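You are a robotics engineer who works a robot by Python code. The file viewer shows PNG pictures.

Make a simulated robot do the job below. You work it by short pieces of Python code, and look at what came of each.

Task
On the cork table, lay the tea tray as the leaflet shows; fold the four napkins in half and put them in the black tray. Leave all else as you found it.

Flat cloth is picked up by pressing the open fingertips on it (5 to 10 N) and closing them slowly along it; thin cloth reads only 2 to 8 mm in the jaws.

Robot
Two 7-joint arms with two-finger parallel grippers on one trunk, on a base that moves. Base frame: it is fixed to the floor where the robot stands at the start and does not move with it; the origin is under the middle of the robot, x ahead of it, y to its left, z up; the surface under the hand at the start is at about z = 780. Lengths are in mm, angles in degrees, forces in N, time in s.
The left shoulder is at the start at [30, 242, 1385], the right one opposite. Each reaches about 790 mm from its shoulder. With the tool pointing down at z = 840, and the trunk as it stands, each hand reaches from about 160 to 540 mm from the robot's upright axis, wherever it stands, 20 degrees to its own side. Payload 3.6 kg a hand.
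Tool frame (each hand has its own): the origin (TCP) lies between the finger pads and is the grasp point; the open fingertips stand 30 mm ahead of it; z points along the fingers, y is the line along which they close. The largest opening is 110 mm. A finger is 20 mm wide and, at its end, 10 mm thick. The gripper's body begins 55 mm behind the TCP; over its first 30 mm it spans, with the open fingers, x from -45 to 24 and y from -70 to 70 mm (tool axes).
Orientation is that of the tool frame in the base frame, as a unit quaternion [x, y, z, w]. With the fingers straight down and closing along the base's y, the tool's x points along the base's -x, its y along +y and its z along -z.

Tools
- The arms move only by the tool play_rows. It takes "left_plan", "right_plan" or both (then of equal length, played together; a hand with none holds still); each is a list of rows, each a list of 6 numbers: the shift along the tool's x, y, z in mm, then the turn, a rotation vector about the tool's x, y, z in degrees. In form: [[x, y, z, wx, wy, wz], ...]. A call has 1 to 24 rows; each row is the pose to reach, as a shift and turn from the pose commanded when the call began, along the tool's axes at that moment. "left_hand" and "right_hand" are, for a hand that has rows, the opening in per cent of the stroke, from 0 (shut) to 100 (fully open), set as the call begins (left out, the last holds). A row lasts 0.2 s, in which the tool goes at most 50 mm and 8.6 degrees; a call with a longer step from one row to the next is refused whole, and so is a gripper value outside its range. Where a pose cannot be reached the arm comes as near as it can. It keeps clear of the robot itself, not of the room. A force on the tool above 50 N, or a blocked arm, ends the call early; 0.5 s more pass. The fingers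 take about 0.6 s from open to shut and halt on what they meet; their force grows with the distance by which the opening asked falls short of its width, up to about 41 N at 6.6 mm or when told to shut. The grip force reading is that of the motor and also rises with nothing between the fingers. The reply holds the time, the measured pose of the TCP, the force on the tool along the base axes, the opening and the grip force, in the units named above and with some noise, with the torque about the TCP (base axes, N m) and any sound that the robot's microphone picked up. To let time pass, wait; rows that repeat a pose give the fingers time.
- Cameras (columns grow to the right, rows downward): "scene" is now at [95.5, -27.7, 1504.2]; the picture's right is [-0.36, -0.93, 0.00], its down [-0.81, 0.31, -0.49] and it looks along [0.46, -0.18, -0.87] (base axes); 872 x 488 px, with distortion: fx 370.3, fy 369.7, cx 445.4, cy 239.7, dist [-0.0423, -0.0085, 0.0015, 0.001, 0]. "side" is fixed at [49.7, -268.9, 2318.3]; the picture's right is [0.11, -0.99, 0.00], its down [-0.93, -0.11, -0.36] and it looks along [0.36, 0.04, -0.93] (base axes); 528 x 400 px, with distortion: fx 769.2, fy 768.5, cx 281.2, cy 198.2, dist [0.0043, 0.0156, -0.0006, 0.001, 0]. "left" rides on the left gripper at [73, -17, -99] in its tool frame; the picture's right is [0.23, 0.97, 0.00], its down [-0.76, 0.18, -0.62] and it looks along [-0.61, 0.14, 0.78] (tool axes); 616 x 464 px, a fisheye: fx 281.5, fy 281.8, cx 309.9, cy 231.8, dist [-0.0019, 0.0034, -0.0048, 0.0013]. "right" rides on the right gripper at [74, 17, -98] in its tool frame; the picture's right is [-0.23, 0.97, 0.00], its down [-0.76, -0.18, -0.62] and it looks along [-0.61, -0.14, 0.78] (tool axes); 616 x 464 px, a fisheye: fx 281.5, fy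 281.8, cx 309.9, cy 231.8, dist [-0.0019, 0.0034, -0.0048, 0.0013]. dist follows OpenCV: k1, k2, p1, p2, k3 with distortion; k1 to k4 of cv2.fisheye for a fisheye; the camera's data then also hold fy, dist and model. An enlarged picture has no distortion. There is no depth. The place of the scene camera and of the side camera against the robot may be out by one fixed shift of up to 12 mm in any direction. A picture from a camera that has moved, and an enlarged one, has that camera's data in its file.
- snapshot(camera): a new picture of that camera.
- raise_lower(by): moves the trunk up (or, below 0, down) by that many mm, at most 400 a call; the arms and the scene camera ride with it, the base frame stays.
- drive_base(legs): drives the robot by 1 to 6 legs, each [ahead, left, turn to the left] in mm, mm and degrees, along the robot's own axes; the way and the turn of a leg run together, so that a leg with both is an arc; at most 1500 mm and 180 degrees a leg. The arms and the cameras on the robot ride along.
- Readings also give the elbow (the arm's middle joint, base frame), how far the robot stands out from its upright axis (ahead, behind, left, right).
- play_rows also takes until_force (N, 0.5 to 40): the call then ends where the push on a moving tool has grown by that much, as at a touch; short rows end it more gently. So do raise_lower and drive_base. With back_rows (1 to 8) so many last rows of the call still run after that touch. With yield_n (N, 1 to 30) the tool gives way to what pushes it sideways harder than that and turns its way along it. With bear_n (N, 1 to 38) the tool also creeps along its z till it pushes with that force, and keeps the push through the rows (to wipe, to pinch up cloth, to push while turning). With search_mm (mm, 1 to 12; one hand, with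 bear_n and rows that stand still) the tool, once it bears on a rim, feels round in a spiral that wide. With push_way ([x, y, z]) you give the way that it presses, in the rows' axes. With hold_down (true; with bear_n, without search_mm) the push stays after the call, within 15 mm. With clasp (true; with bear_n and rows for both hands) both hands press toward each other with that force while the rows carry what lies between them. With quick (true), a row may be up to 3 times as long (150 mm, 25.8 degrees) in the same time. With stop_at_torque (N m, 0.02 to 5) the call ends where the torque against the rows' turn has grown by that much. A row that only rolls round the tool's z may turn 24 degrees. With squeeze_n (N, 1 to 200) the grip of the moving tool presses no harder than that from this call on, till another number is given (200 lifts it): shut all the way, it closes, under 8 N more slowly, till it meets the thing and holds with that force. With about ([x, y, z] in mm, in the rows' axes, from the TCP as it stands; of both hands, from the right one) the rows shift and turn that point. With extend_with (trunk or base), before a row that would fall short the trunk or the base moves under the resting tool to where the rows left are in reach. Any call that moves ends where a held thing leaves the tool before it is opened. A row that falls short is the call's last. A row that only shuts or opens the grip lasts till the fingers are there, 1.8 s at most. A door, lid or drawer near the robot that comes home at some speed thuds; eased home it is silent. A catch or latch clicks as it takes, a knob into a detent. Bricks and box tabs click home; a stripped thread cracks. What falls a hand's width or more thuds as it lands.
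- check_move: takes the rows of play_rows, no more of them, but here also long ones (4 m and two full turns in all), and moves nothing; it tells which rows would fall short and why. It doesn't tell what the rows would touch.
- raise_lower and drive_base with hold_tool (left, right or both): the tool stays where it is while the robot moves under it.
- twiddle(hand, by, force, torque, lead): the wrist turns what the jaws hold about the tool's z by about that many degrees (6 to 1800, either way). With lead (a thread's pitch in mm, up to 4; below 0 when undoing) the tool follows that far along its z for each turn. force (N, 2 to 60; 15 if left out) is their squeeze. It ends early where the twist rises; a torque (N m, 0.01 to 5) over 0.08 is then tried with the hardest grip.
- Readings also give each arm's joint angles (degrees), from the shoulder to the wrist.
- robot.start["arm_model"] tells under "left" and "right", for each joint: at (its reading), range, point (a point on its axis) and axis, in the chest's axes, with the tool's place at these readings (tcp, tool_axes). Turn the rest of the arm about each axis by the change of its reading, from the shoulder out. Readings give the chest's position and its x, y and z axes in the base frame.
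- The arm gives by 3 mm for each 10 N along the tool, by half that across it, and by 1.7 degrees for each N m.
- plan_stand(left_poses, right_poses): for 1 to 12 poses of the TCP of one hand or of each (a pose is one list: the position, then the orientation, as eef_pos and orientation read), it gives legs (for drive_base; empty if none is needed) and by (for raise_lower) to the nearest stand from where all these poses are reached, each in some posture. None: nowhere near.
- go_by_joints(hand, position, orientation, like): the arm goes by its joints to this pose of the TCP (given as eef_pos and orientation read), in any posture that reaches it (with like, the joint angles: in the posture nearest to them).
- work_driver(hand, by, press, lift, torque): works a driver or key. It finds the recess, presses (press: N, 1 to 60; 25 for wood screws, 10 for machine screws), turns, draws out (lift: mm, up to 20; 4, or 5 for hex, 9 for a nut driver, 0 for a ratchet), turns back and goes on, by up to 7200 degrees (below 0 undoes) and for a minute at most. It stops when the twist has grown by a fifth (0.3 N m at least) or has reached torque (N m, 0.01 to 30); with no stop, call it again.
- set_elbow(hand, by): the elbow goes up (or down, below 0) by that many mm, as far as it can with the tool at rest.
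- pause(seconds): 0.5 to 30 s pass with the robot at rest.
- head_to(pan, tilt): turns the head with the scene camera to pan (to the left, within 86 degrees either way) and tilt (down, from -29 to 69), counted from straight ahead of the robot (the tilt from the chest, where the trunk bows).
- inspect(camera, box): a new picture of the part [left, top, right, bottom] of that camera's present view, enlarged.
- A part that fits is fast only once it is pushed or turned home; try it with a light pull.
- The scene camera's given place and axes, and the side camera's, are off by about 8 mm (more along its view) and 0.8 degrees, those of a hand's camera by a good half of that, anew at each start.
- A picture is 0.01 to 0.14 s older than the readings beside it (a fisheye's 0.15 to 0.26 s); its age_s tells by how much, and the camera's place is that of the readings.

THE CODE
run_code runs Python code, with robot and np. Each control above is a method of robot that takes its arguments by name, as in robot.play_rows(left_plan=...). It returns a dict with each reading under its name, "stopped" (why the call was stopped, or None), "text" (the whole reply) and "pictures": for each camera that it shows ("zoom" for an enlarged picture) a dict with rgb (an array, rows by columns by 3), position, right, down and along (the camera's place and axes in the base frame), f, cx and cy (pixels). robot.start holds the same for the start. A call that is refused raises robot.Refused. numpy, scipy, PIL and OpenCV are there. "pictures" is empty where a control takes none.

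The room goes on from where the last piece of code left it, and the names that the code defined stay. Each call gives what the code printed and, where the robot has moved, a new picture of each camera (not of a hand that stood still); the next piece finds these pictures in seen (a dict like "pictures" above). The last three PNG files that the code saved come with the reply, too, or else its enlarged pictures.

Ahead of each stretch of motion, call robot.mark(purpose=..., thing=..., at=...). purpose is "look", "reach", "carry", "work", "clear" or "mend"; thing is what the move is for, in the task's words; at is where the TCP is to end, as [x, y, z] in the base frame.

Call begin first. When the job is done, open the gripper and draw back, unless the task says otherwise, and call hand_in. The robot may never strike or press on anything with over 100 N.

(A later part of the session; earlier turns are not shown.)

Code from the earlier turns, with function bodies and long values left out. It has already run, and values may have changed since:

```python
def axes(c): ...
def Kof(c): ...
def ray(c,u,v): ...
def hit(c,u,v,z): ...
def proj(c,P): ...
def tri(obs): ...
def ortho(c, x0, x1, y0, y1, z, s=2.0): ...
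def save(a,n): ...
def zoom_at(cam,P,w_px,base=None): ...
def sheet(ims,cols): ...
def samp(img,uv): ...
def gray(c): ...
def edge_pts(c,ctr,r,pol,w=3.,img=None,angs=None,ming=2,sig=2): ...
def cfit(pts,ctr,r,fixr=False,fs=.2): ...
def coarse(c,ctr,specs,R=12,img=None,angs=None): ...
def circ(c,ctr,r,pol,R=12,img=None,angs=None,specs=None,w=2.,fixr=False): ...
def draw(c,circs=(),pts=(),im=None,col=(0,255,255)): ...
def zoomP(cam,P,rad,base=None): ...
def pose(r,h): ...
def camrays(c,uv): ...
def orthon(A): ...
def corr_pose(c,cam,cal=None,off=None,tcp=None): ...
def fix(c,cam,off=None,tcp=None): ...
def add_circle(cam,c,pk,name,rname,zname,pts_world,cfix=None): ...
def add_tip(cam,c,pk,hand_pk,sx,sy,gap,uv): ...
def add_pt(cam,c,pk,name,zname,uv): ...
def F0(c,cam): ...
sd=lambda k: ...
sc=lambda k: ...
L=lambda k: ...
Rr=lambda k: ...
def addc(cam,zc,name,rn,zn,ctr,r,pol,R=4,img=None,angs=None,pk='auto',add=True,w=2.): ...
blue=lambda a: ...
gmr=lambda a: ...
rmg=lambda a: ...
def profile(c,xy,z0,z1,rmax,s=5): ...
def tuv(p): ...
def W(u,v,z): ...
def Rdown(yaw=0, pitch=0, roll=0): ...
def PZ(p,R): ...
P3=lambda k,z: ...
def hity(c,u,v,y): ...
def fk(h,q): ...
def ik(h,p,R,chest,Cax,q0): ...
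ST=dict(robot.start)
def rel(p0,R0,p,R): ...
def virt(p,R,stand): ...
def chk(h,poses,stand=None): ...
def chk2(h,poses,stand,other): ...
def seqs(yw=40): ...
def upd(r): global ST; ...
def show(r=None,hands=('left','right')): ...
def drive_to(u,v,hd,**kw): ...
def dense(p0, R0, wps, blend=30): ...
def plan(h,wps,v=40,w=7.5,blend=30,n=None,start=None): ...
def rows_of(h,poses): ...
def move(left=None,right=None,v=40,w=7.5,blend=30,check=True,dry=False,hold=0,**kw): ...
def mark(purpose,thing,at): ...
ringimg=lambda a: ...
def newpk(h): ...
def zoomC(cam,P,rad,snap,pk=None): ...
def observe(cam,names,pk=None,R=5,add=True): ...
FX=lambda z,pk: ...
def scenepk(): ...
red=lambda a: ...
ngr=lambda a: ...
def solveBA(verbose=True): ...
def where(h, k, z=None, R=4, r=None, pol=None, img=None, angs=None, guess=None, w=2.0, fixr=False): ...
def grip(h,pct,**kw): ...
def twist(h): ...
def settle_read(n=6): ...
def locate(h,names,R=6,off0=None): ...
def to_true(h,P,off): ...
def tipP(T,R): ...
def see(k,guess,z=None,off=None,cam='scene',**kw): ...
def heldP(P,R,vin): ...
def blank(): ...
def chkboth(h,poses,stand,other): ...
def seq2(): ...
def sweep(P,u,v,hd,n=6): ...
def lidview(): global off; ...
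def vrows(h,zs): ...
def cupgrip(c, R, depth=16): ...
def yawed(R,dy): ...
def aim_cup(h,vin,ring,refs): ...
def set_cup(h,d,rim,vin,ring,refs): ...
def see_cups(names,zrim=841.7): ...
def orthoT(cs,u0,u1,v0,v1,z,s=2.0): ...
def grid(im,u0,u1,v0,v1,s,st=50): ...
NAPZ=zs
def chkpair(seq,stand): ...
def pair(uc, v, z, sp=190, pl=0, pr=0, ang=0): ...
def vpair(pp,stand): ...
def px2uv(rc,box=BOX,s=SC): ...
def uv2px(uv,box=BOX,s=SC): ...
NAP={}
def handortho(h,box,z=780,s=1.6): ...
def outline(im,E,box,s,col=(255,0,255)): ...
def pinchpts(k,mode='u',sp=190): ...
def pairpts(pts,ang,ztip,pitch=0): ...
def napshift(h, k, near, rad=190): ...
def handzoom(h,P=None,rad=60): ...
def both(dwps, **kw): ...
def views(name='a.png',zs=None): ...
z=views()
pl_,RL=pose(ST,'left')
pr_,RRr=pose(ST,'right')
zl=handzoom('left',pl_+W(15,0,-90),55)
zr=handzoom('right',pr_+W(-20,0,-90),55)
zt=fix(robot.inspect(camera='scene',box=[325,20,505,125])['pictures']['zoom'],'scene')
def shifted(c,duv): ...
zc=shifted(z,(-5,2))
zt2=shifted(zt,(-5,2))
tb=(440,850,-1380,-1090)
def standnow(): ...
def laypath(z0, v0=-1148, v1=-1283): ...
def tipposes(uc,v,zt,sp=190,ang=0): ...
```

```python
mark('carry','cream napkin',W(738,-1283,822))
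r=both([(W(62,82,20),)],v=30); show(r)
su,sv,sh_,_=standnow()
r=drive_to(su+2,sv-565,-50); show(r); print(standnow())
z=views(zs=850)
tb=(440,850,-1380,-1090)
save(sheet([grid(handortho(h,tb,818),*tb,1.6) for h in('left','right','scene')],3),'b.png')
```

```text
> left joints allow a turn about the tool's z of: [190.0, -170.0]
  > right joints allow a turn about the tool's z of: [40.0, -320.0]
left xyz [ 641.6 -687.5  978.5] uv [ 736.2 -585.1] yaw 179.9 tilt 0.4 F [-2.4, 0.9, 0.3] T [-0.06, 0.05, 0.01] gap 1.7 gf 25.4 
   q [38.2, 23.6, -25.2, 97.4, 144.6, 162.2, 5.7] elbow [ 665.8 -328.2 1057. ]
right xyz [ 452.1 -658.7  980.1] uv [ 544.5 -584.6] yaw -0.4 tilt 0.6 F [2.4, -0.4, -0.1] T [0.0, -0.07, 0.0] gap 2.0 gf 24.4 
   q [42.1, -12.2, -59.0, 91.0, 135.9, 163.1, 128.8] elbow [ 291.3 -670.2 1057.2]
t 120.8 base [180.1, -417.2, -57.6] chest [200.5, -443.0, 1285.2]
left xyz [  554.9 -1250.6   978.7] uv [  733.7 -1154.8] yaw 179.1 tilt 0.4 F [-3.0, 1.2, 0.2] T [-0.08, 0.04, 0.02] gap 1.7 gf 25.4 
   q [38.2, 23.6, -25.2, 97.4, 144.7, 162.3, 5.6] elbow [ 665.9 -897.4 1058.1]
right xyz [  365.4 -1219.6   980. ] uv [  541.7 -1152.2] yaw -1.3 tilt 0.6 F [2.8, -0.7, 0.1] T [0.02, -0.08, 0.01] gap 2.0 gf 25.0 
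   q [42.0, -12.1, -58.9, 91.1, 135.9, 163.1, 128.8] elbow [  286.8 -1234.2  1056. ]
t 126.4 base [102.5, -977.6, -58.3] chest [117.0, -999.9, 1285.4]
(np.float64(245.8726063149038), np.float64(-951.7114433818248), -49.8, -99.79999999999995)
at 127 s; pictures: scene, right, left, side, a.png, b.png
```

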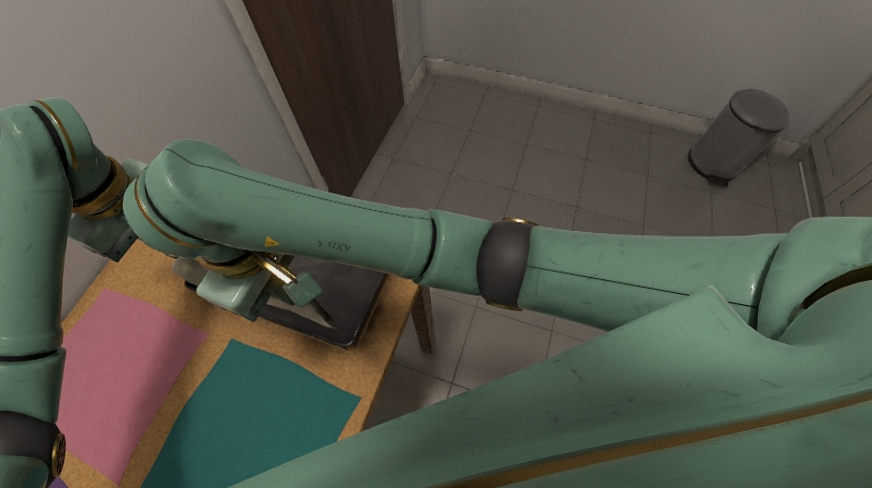

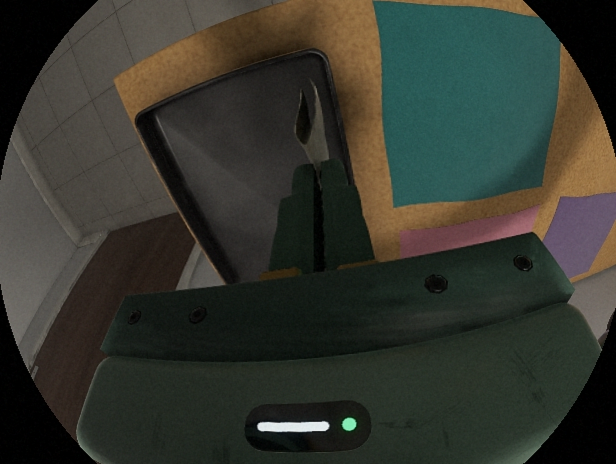

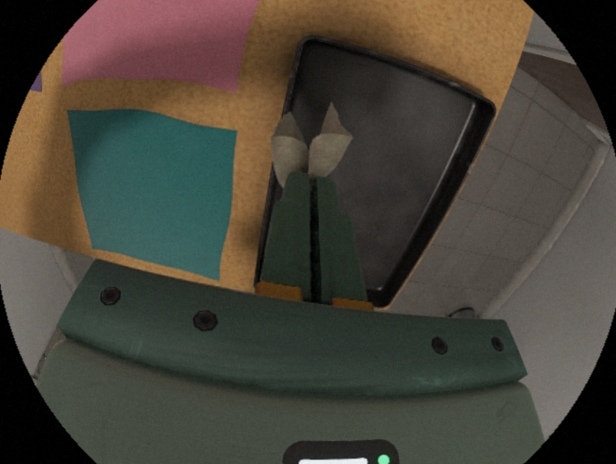

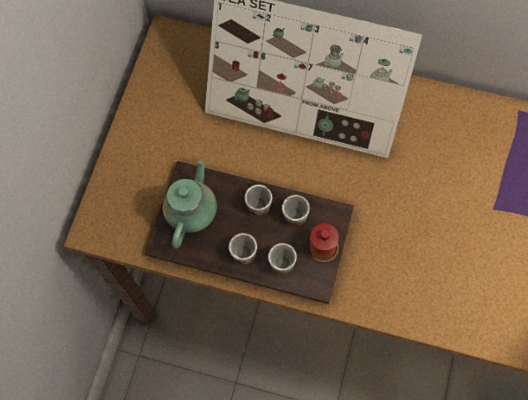

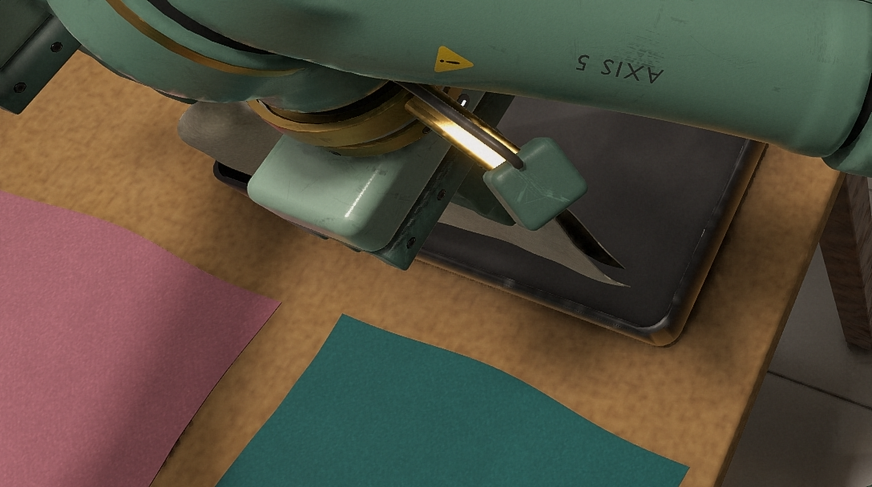

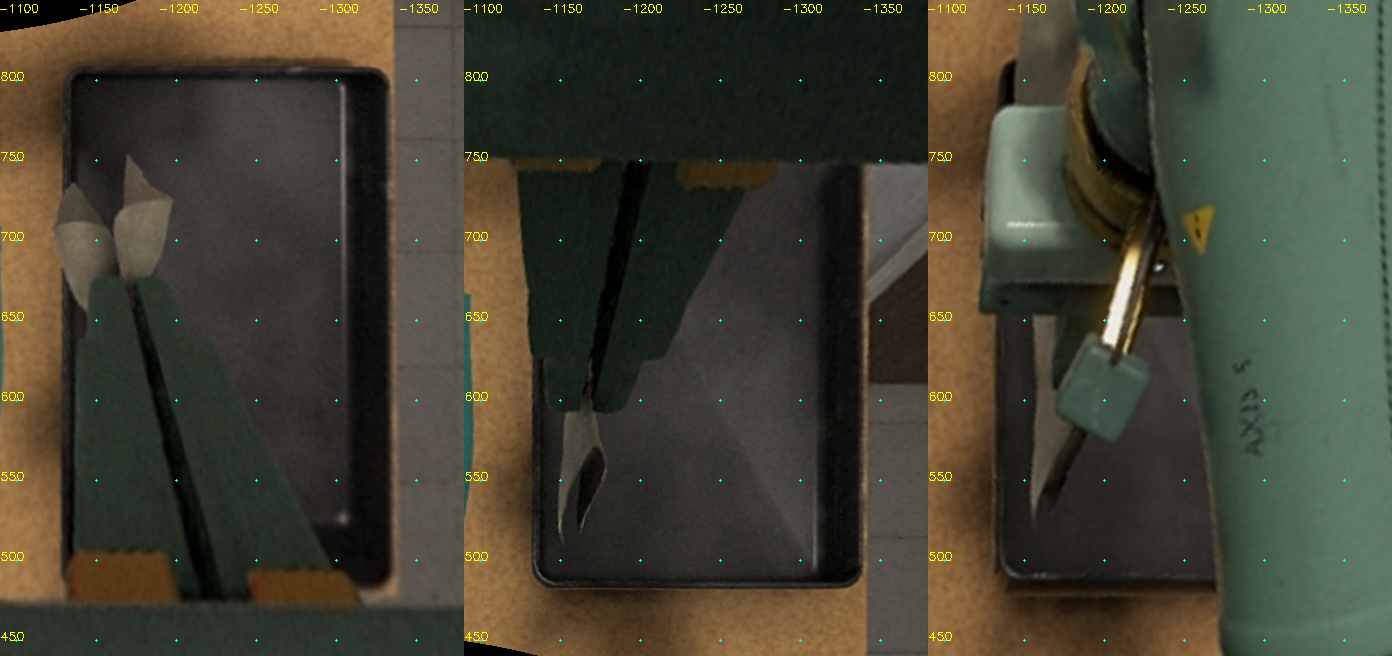

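```python
def lay(z0,v0,v1,du=0,relax=0.,dang=0.,v=16,dvs=(0,0)):
    a={}
    for i,h in enumerate(('left','right')):
        p,R=pose(ST,h); t=tuv(p+R.apply([0,0,30])); Rn=yawed(R,dang); u=t[0]+du+(relax if i else -relax)
        a[h]=[(tipP(W(u,vv+dvs[i],zz),Rn),Rn,20) for vv,zz in laypath(z0,v0,v1)]
    return move(**a,v=v)
mark('carry','cream napkin',W(738,-1283,822))
r=lay(783,-1158,-1284,du=4,relax=.7,dang=.9,dvs=(1,-1.5)); show(r)
z=views(zs=790)
save(sheet([grid(handortho(h,tb,785),*tb,1.6) for h in('left','right','scene')],3),'b.png')
```

```text
> left joints allow a turn about the tool's z of: [200.0, -150.0]
  > right joints allow a turn about the tool's z of: [0.0, -310.0]
left xyz [  538.7 -1378.    821.9] uv [  736.5 -1283.2] yaw 180.0 tilt 0.2 F [-0.2, 0.6, 0.3] T [-0.08, -0.04, 0.02] gap 1.7 gf 24.8 
   q [53.1, -8.3, 0.5, 28.3, 146.1, 92.8, 29.2] elbow [  588.8 -1051.4  1103. ]
right xyz [  350.8 -1352.4   821.9] uv [  546.8 -1285.7] yaw -0.1 tilt 0.4 F [0.2, 0.2, 0.1] T [-0.01, 0.02, 0.0] gap 2.0 gf 25.3 
   q [33.4, -12.8, -34.9, 60.6, 150.8, 111.1, 130.9] elbow [  264.9 -1216.3  1033. ]
t 130.1 base [102.5, -977.5, -58.3] chest [116.8, -1000.2, 1285.4]
at 130 s; pictures: scene, right, left, side, a.png, b.png
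```

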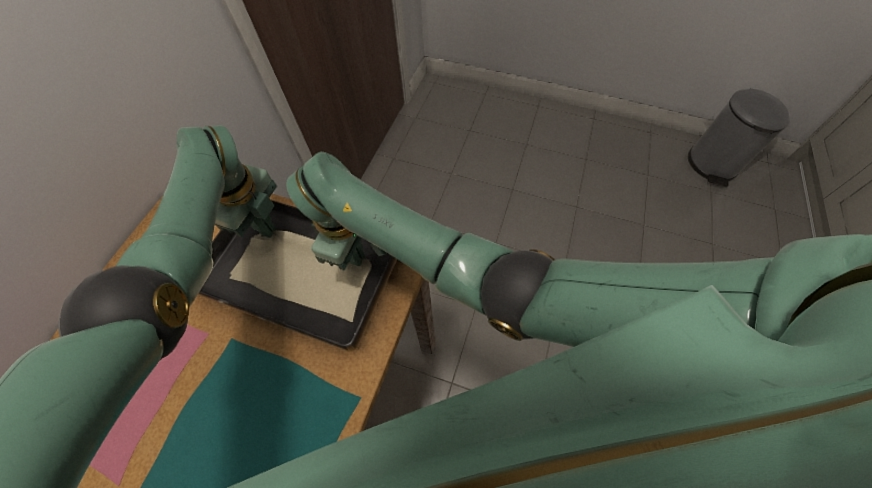

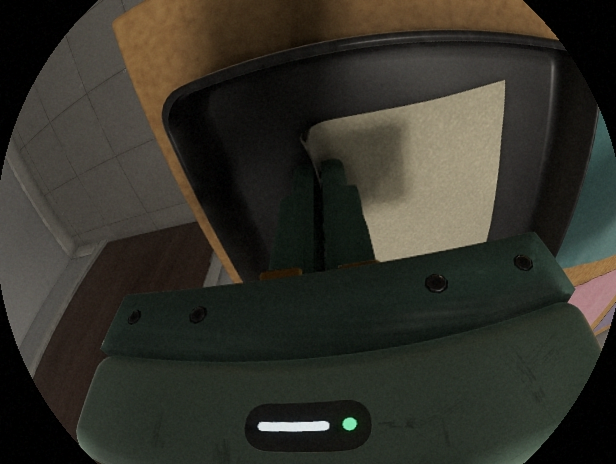

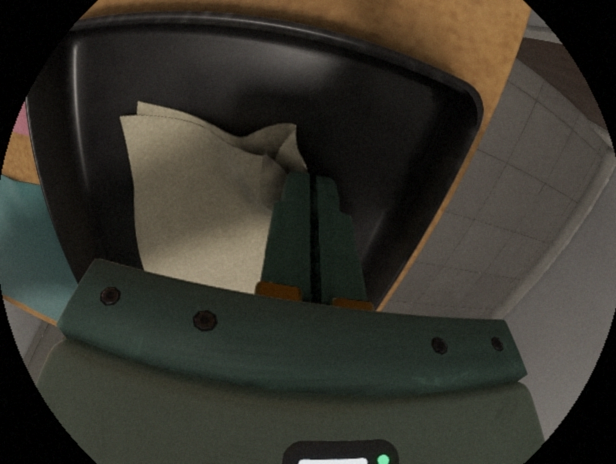

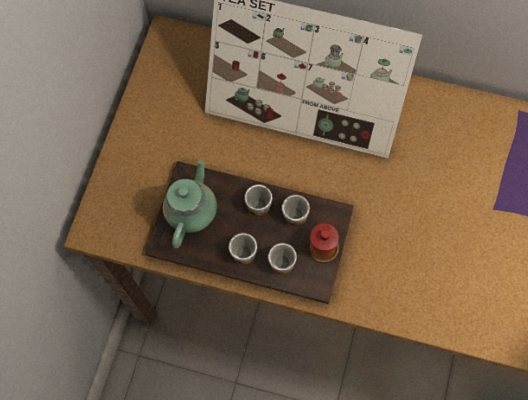

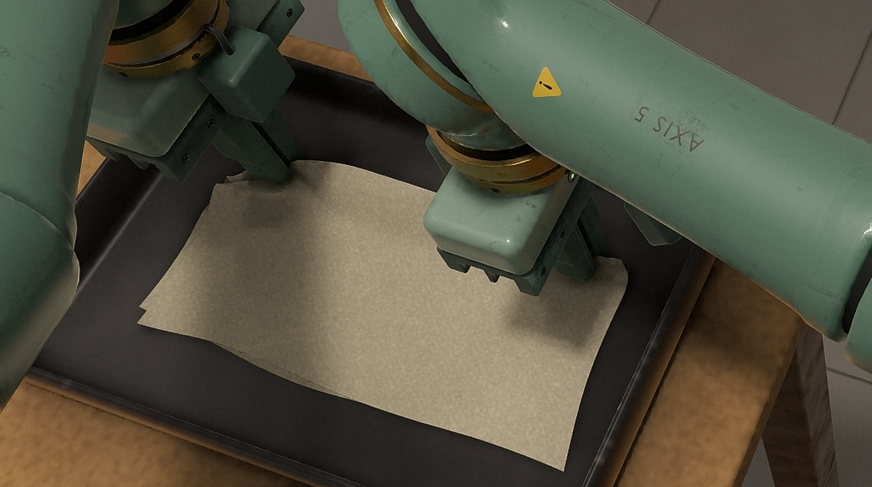

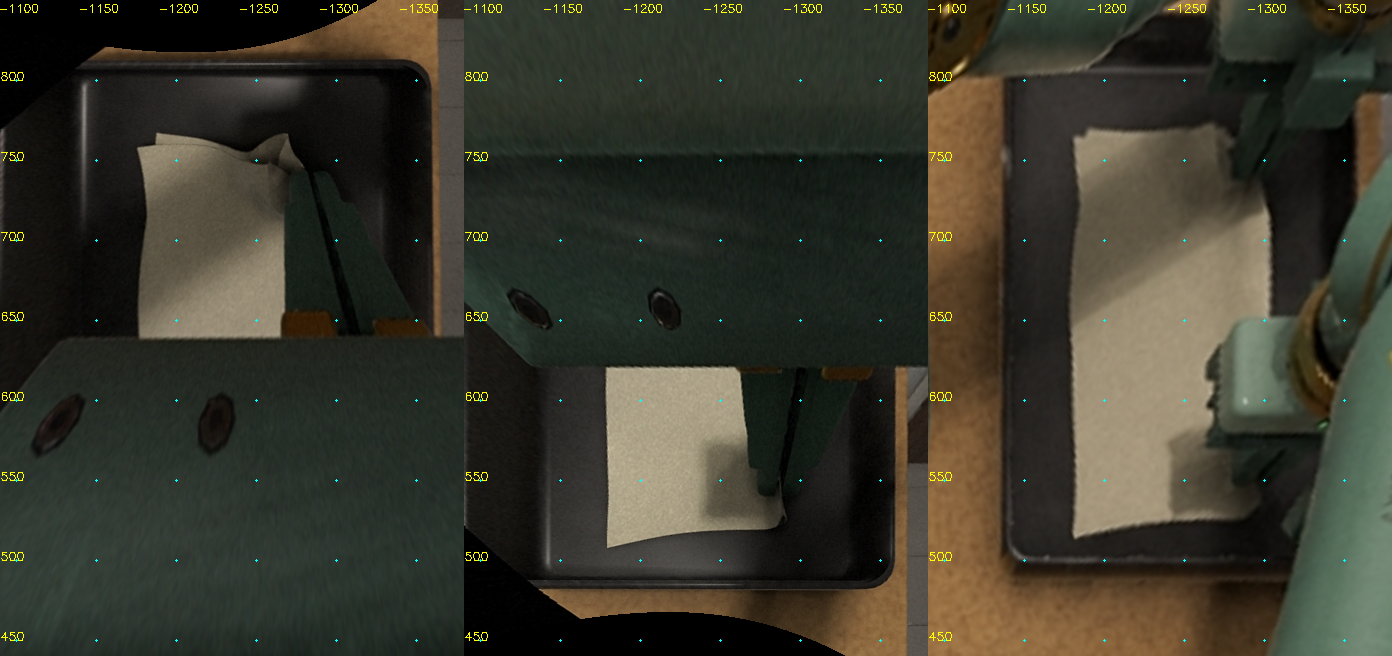

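```python
mark('clear','cream napkin',pose(ST,'left')[0]+W(0,-14,40))
def relrows(ds):
    return {h+'_plan':rows_of(h,[(pose(ST,h)[0]+d,pose(ST,h)[1]) for d in ds]) for h in('left','right')}
r=upd(robot.play_rows(**relrows([W(0,-2,0),W(0,-7,1),W(0,-12,4),W(0,-15,16),W(0,-15,36),W(0,-15,50)]),left_hand=26,right_hand=26)); show(r)
z=views(zs=790)
save(sheet([grid(handortho(h,tb,785),*tb,1.6) for h in('left','right','scene')],3),'b.png')
```

```text
> left joints allow a turn about the tool's z of: [200.0, -150.0]
  > right joints allow a turn about the tool's z of: [30.0, -300.0]
left xyz [  536.6 -1393.2   872. ] uv [  736.6 -1298.6] yaw 179.9 tilt 0.2 F [-0.1, 0.3, 0.4] T [-0.05, -0.02, -0.01] gap 28.6 gf 0.0 
   q [53.7, -10.3, 2.5, 37.1, 138.0, 105.3, 23.0] elbow [  581.8 -1058.5  1107. ]
right xyz [  347.8 -1366.5   872.1] uv [  546.  -1300.1] yaw -0.2 tilt 0.5 F [0.2, 0.0, 0.3] T [0.0, 0.02, 0.01] gap 28.9 gf 0.0 
   q [36.5, -9.5, -37.2, 69.0, 149.1, 124.0, 126.0] elbow [  261.9 -1238.1  1038.8]
t 131.9 base [102.5, -977.5, -58.3] chest [116.8, -1000.2, 1285.7]
at 132 s; pictures: scene, right, left, side, a.png, b.png
```

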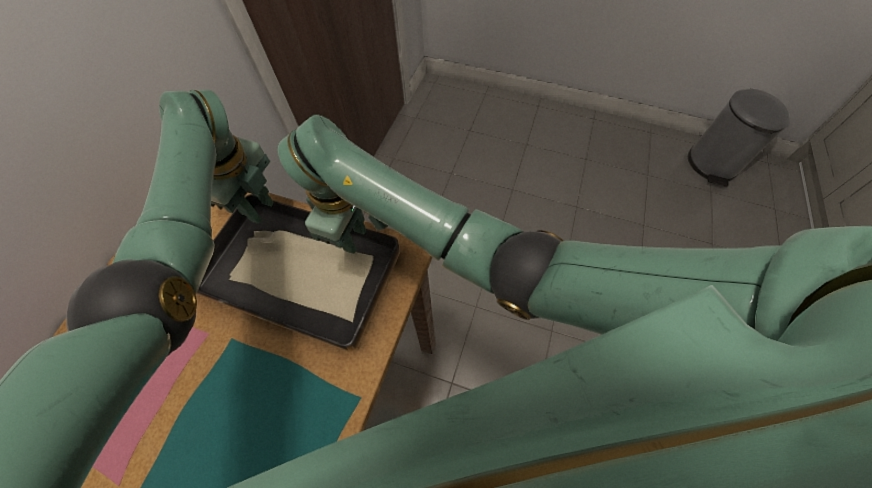

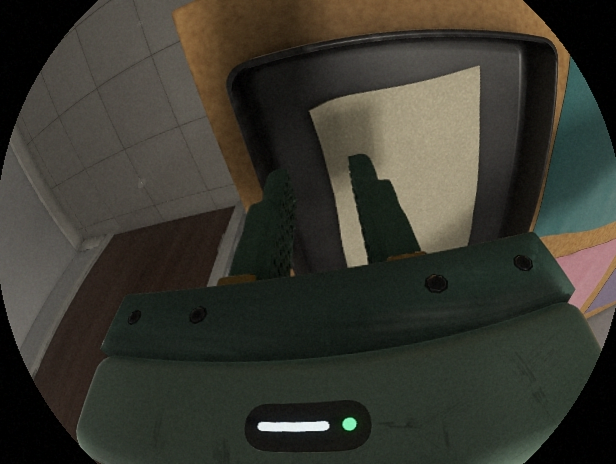

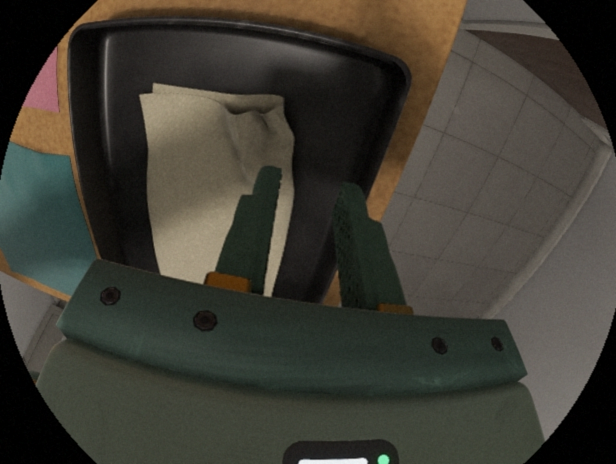

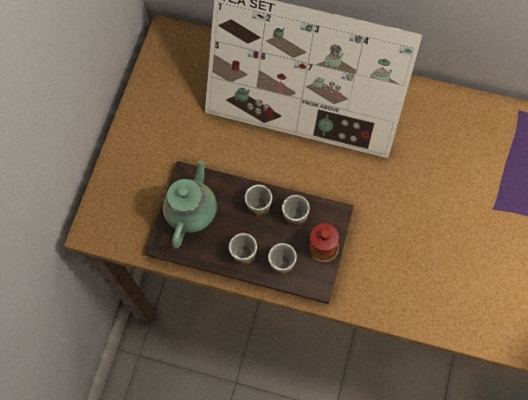

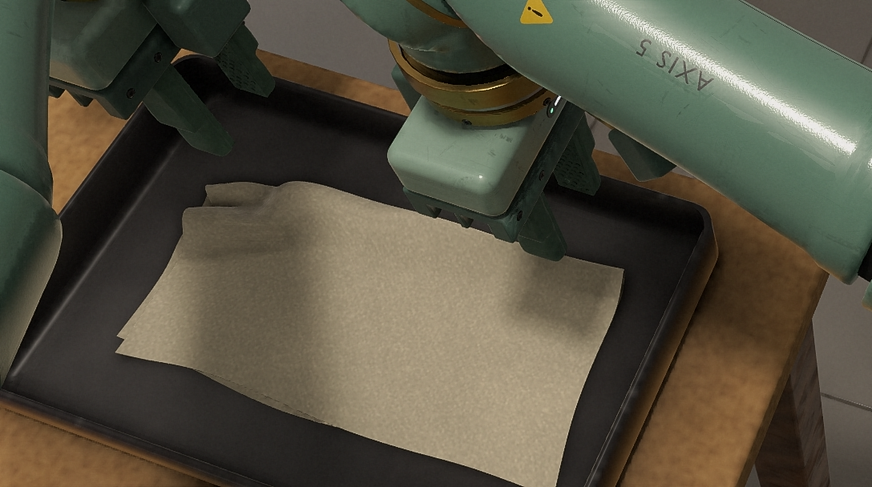

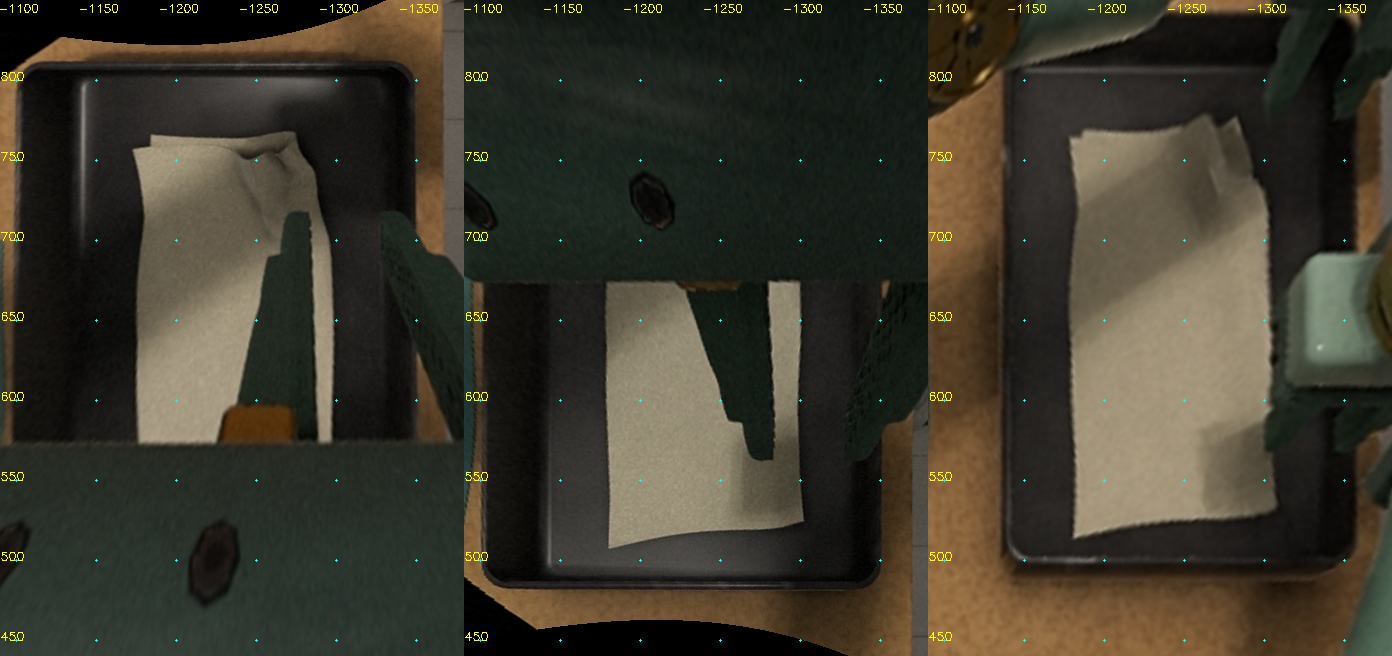

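```python
zl=handzoom('left',W(748,-1262,790),45); snap=robot.snapshot(camera='scene')['pictures']['scene']; zs_=fix(zoomC('scene',W(752,-1265,790),40,snap),'scene')
save(sheet([zl['rgb'],zs_['rgb']],2),'a.png')
```

```text
at 132 s; pictures: a.png
```

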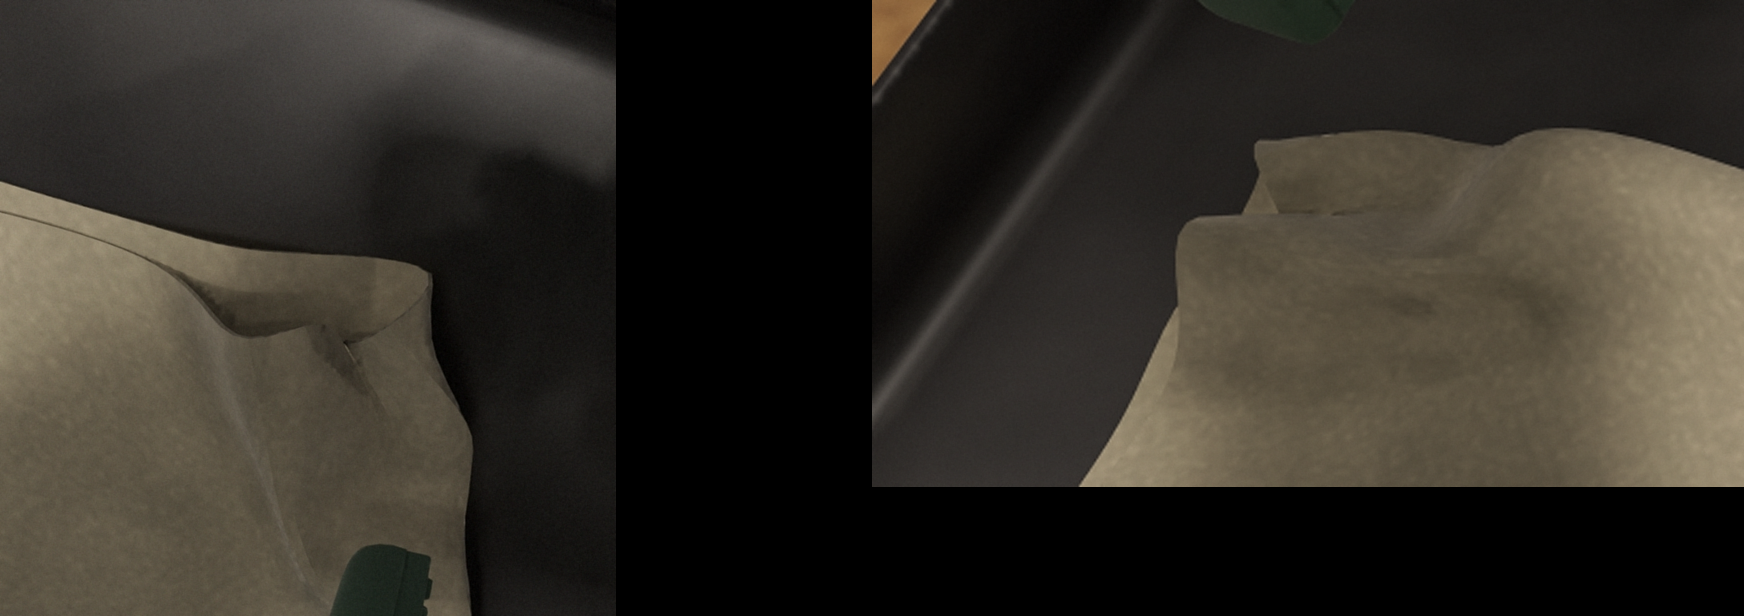

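```python
def edgepts(k,mode='u',inset=14):
    pts,ang=pinchpts(k,mode); d=(pts[0]-pts[1])/np.linalg.norm(pts[0]-pts[1]); c=(pts[0]+pts[1])/2; E=NAP[k]['E']-c
    n=np.array([-d[1],d[0]]); m=np.abs(E@n)<20; s=E[m]@d
    return [c+d*(s[s>0].mean()-inset),c+d*(s[s<0].mean()+inset)],ang
for k,m in(('teal','u'),('purple','v'),('pink','v')): print(k,edgepts(k,m))
pts,ang=edgepts('teal'); dzn=standnow()[3]
for ub,hd in[(246,-50),(255,-50),(250,-45)]:
    s1=s2=''
    for dv in range(-140,-300,-20):
        t=chkpair([pairpts(pts,ang,800),pairpts(pts,ang,776),pairpts(pts,ang,900),tipposes(640,-953,945,220)],(ub,-953-dv,hd,dzn)); s1+=' %d'%dv if t.startswith('every') else ' .'
        seq=[tipposes(640,-1150,945,220)]+[tipposes(640,v,z_,220) for v,z_ in laypath(787)]+[tipposes(640,-1298,800,220),tipposes(640,-1298,845,220)]
        t=chkpair(seq,(ub,-1150-dv,hd,dzn)); s2+=' %d'%dv if t.startswith('every') else ' .'
    print(ub,hd,'pick',s1,'| lay',s2)
```

```text
teal ([array([ 690. , -960.1]), array([ 466.7, -947.2])], np.float64(-3.303636318350334))
purple ([array([ 871.4, -556.4]), array([ 857.1, -779.5])], np.float64(86.32091504839643))
pink ([array([ 865. , -844.4]), array([  862.1, -1066. ])], np.float64(89.2556956646647))
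246 -50 pick  -140 -160 -180 -200 -220 -240 -260 -280 | lay  . -160 -180 . . . . .
255 -50 pick  . -160 -180 -200 -220 -240 -260 -280 | lay  -140 -160 -180 . . . . .
250 -45 pick  -140 -160 -180 -200 -220 -240 -260 -280 | lay  -140 -160 . . . . . .
at 132 s; pictures: scene, side
```

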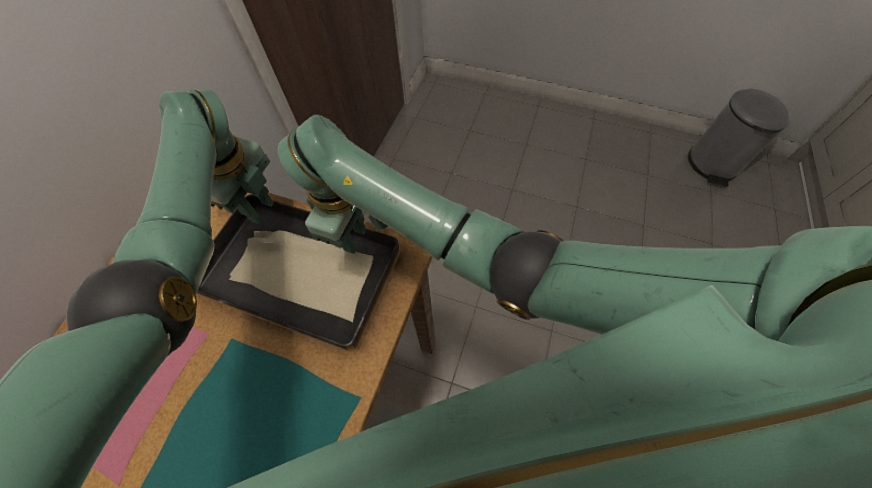

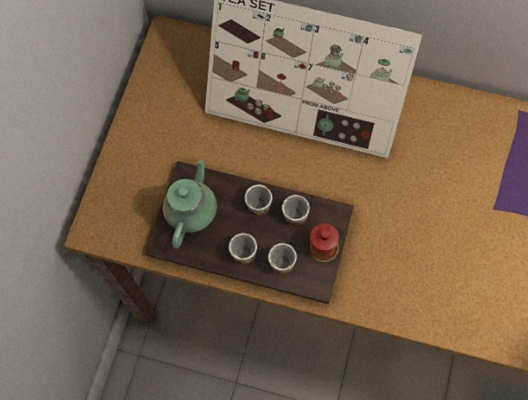

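```python
def tipuv(h): p,R=pose(ST,h); return tuv(p+R.apply([0,0,30]))
K='teal'; pts,ang=edgepts(K)
pp=pairpts(pts,ang,798)
mark('reach','teal napkin',pp[0][0]-[0,0,19])
r=drive_to(250,-783,-50); show(r)
mid=pairpts([p_+[10,-45] for p_ in pts],ang,838)
r=move(left=[mid[0]+(40,),pp[0]],right=[mid[1]+(40,),pp[1]],v=42,left_hand=38,right_hand=38); show(r)
sh=[napshift(h,K,pts[i],160) for i,h in enumerate(('left','right'))]
bx=(400,760,-1130,-770)
save(sheet([grid(outline(handortho(h,bx),NAP[K]['E'],bx,1.6),*bx,1.6) for h in('left','right','scene')],3),'b.png')
```

```text
left xyz [  558.9 -1233.2   871.3] uv [  735. -1137.] yaw 179.4 tilt 0.2 F [-0.3, 0.4, 0.5] T [-0.05, -0.05, 0.01] gap 28.6 gf 0.0 
   q [53.7, -10.3, 2.5, 37.0, 138.0, 105.3, 23.1] elbow [ 582.5 -893.8 1107.1]
right xyz [  370.4 -1205.1   871.4] uv [  544.5 -1137.1] yaw -0.7 tilt 0.5 F [0.0, -0.1, 0.0] T [0.02, 0.01, 0.0] gap 28.9 gf 0.2 
   q [36.6, -9.5, -37.1, 68.9, 149.1, 123.9, 126.0] elbow [  261.3 -1071.1  1039.2]
t 133.7 base [127.1, -811.7, -58.4] chest [142.1, -837.1, 1285.8]
  > left joints allow a turn about the tool's z of: [200.0, -30.0]
  > right joints allow a turn about the tool's z of: [0.0, -340.0]
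left xyz [  540.7 -1049.5   828.5] uv [ 689.9 -958.1] yaw 176.6 tilt 0.0 F [-0.1, 0.5, 0.1] T [-0.07, -0.03, -0.01] gap 41.5 gf 0.0 
   q [14.4, 0.9, -3.3, 92.9, 135.0, 129.2, 3.6] elbow [ 518.1 -727.4  983.1]
right xyz [  322.3 -1003.7   828.1] uv [ 467.1 -945. ] yaw -3.2 tilt 0.1 F [0.2, 0.1, 0.0] T [-0.02, 0.03, 0.0] gap 42.2 gf 0.1 
   q [17.0, -5.2, -61.2, 91.4, 143.3, 127.7, 150.4] elbow [  185.5 -1003.6   987.2]
t 136.0 base [127.1, -811.6, -58.4] chest [142.4, -835.3, 1285.6]
left teal shift [ 3.7 -3. ] dz -0.0 turn -0.15 n 95 rms 0.43 normals [39.9 60.4]
right teal shift [ 0.9 -5. ] dz -0.2 turn -0.07 n 94 rms 0.15 normals [39.8 61.8]
at 136 s; pictures: scene, right, left, side, b.png
```

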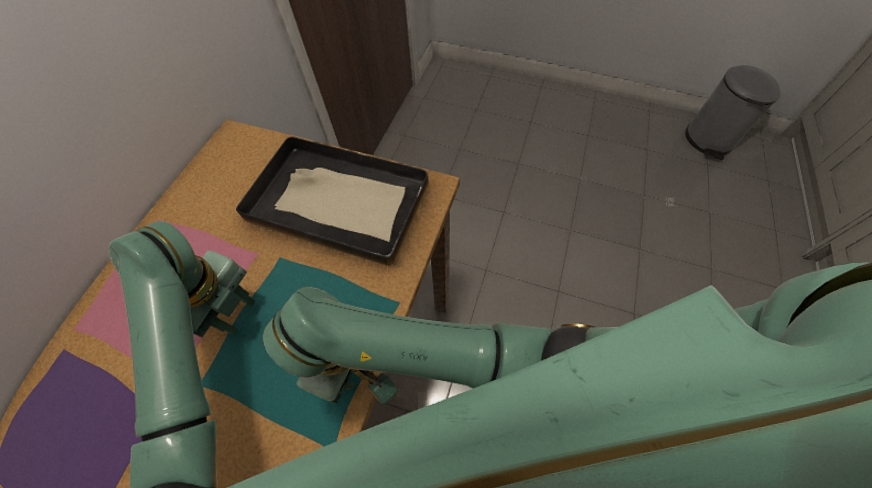

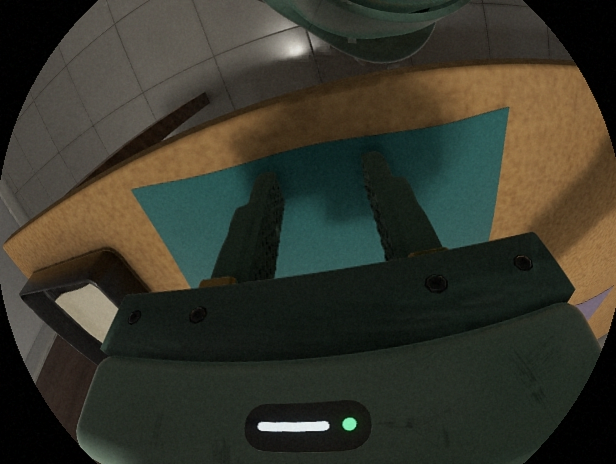

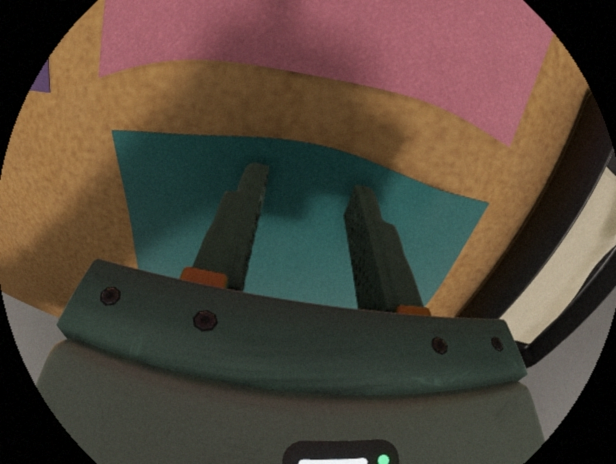

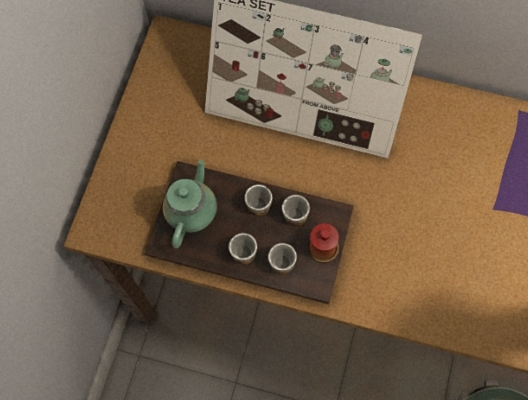

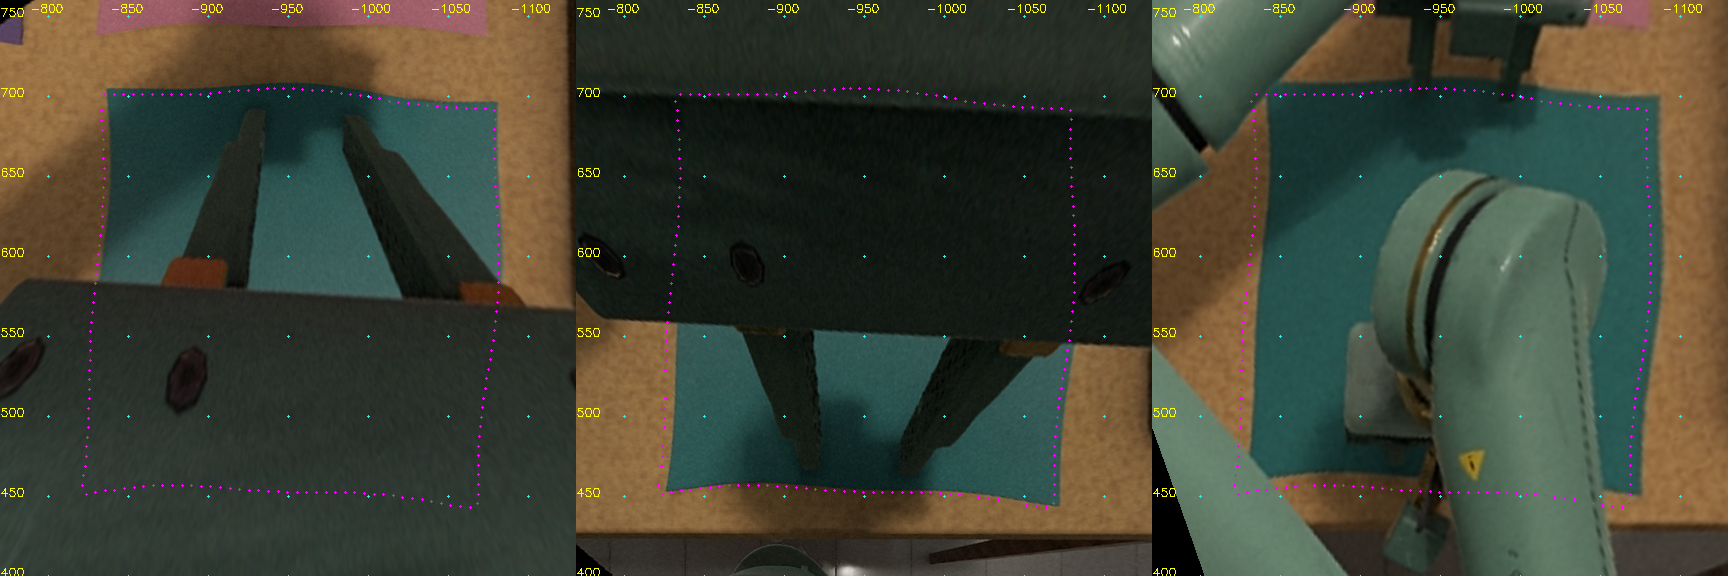

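```python
def bestpts(k,mode='u',inset=14):
    pts,ang=edgepts(k,mode,inset); C=NAP[k]['cor']; m=[(C[0]+C[1])/2,(C[2]+C[3])/2] if mode=='u' else [(C[0]+C[3])/2,(C[1]+C[2])/2]
    d=(m[0]-m[1])/np.linalg.norm(m[0]-m[1]); out=[(p+(m[1]+d*((p-m[1])@d)))/2 for p in pts]; e=out[0]-out[1]
    return out,np.degrees(np.arctan2(e[1],e[0]))
def pinch(K,pts,ang,sh,pitch=0):
    pp=pairpts([pts[i]+sh[i][:2] for i in(0,1)],ang,[781.5+sh[i][2] for i in(0,1)],pitch)
    mark('reach',K+' napkin',pp[0][0])
    r=move(left=[pp[0]],right=[pp[1]],v=10)
    r=upd(robot.play_rows(left_plan=[[0]*6]*4,right_plan=[[0]*6]*4,bear_n=7)); show(r)
    sh2=[napshift(h,K,pts[i],160) for i,h in enumerate(('left','right'))]
    err=[tipuv(h)[:2]-pts[i]-sh2[i][:2] for i,h in enumerate(('left','right'))]; print(err)
    assert min(ST['left_ft_force'][2],ST['right_ft_force'][2])>4 and np.abs(err).max()<5
    mark('work',K+' napkin',pose(ST,'left')[0])
    r=upd(robot.play_rows(left_plan=[[0]*6]*5,right_plan=[[0]*6]*5,bear_n=7,left_hand=0,right_hand=0,squeeze_n=24)); show(r)
    save(sheet([handzoom('left',rad=45)['rgb'],handzoom('right',rad=45)['rgb']],2),'a.png')
    c=NAP[K]['cen']; bx=(c[0]-170,c[0]+170,c[1]-170,c[1]+170)
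    save(sheet([grid(outline(handortho(h,bx),NAP[K]['E'],bx,1.6),*bx,1.6) for h in('left','right','scene')],3),'b.png')
pts,ang=bestpts(K); print(pts,ang)
pinch(K,pts,ang,sh)
```

```text
[array([ 690. , -958.3]), array([ 466.7, -946.2])] -3.0916482269360652
  > left joints allow a turn about the tool's z of: [200.0, -20.0]
  > right joints allow a turn about the tool's z of: [0.0, -340.0]
left xyz [  543.9 -1053.9   808.7] uv [ 693.7 -961.9] yaw 177.2 tilt 0.2 F [-0.9, 3.2, 9.2] T [0.02, 0.02, 0.0] gap 41.5 gf 0.7 
   q [15.2, -1.4, -0.8, 87.7, 136.4, 122.5, 5.8] elbow [ 512.7 -737.3  984.2]
right xyz [  321.2 -1010.5   809.1] uv [ 467.  -951.9] yaw -3.2 tilt 0.0 F [-1.1, -0.5, 5.9] T [0.06, 0.04, 0.03] gap 41.8 gf 0.1 
   q [16.2, -5.2, -59.7, 87.9, 145.9, 121.8, 151.8] elbow [  182.1 -1001.1   985.9]
t 138.0 base [127.1, -811.6, -58.4] chest [141.6, -834.5, 1286.0]
left teal shift [ 4.1 -2.9] dz -0.5 turn -0.09 n 85 rms 0.44 normals [39.3 50.2]
right teal shift [ 0.8 -4.7] dz -1.0 turn -0.07 n 85 rms 0.17 normals [39.9 51.8]
[array([-0.4, -0.7]), array([-0.5, -1.1])]
  > left joints allow a turn about the tool's z of: [200.0, -20.0]
  > right joints allow a turn about the tool's z of: [0.0, -340.0]
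left xyz [  544.3 -1053.5   808.7] uv [ 694.  -961.5] yaw 177.2 tilt 0.3 F [0.1, 3.7, 9.5] T [0.04, 0.0, -0.03] gap 2.0 gf 24.7 
   q [15.0, -1.5, -0.7, 88.0, 136.2, 122.3, 5.9] elbow [ 511.5 -737.6  983.9]
right xyz [  321.7 -1010.5   809.1] uv [ 467.5 -951.9] yaw -3.4 tilt 0.3 F [1.8, 0.0, 5.4] T [-0.01, -0.01, 0.0] gap 2.0 gf 24.9 
   q [15.9, -5.3, -59.3, 88.1, 145.6, 121.6, 151.8] elbow [ 181.5 -999.2  985.3]
t 140.8 base [127.2, -811.6, -58.4] chest [142.1, -834.3, 1285.8]
at 141 s; pictures: scene, right, left, side, a.png, b.png
```

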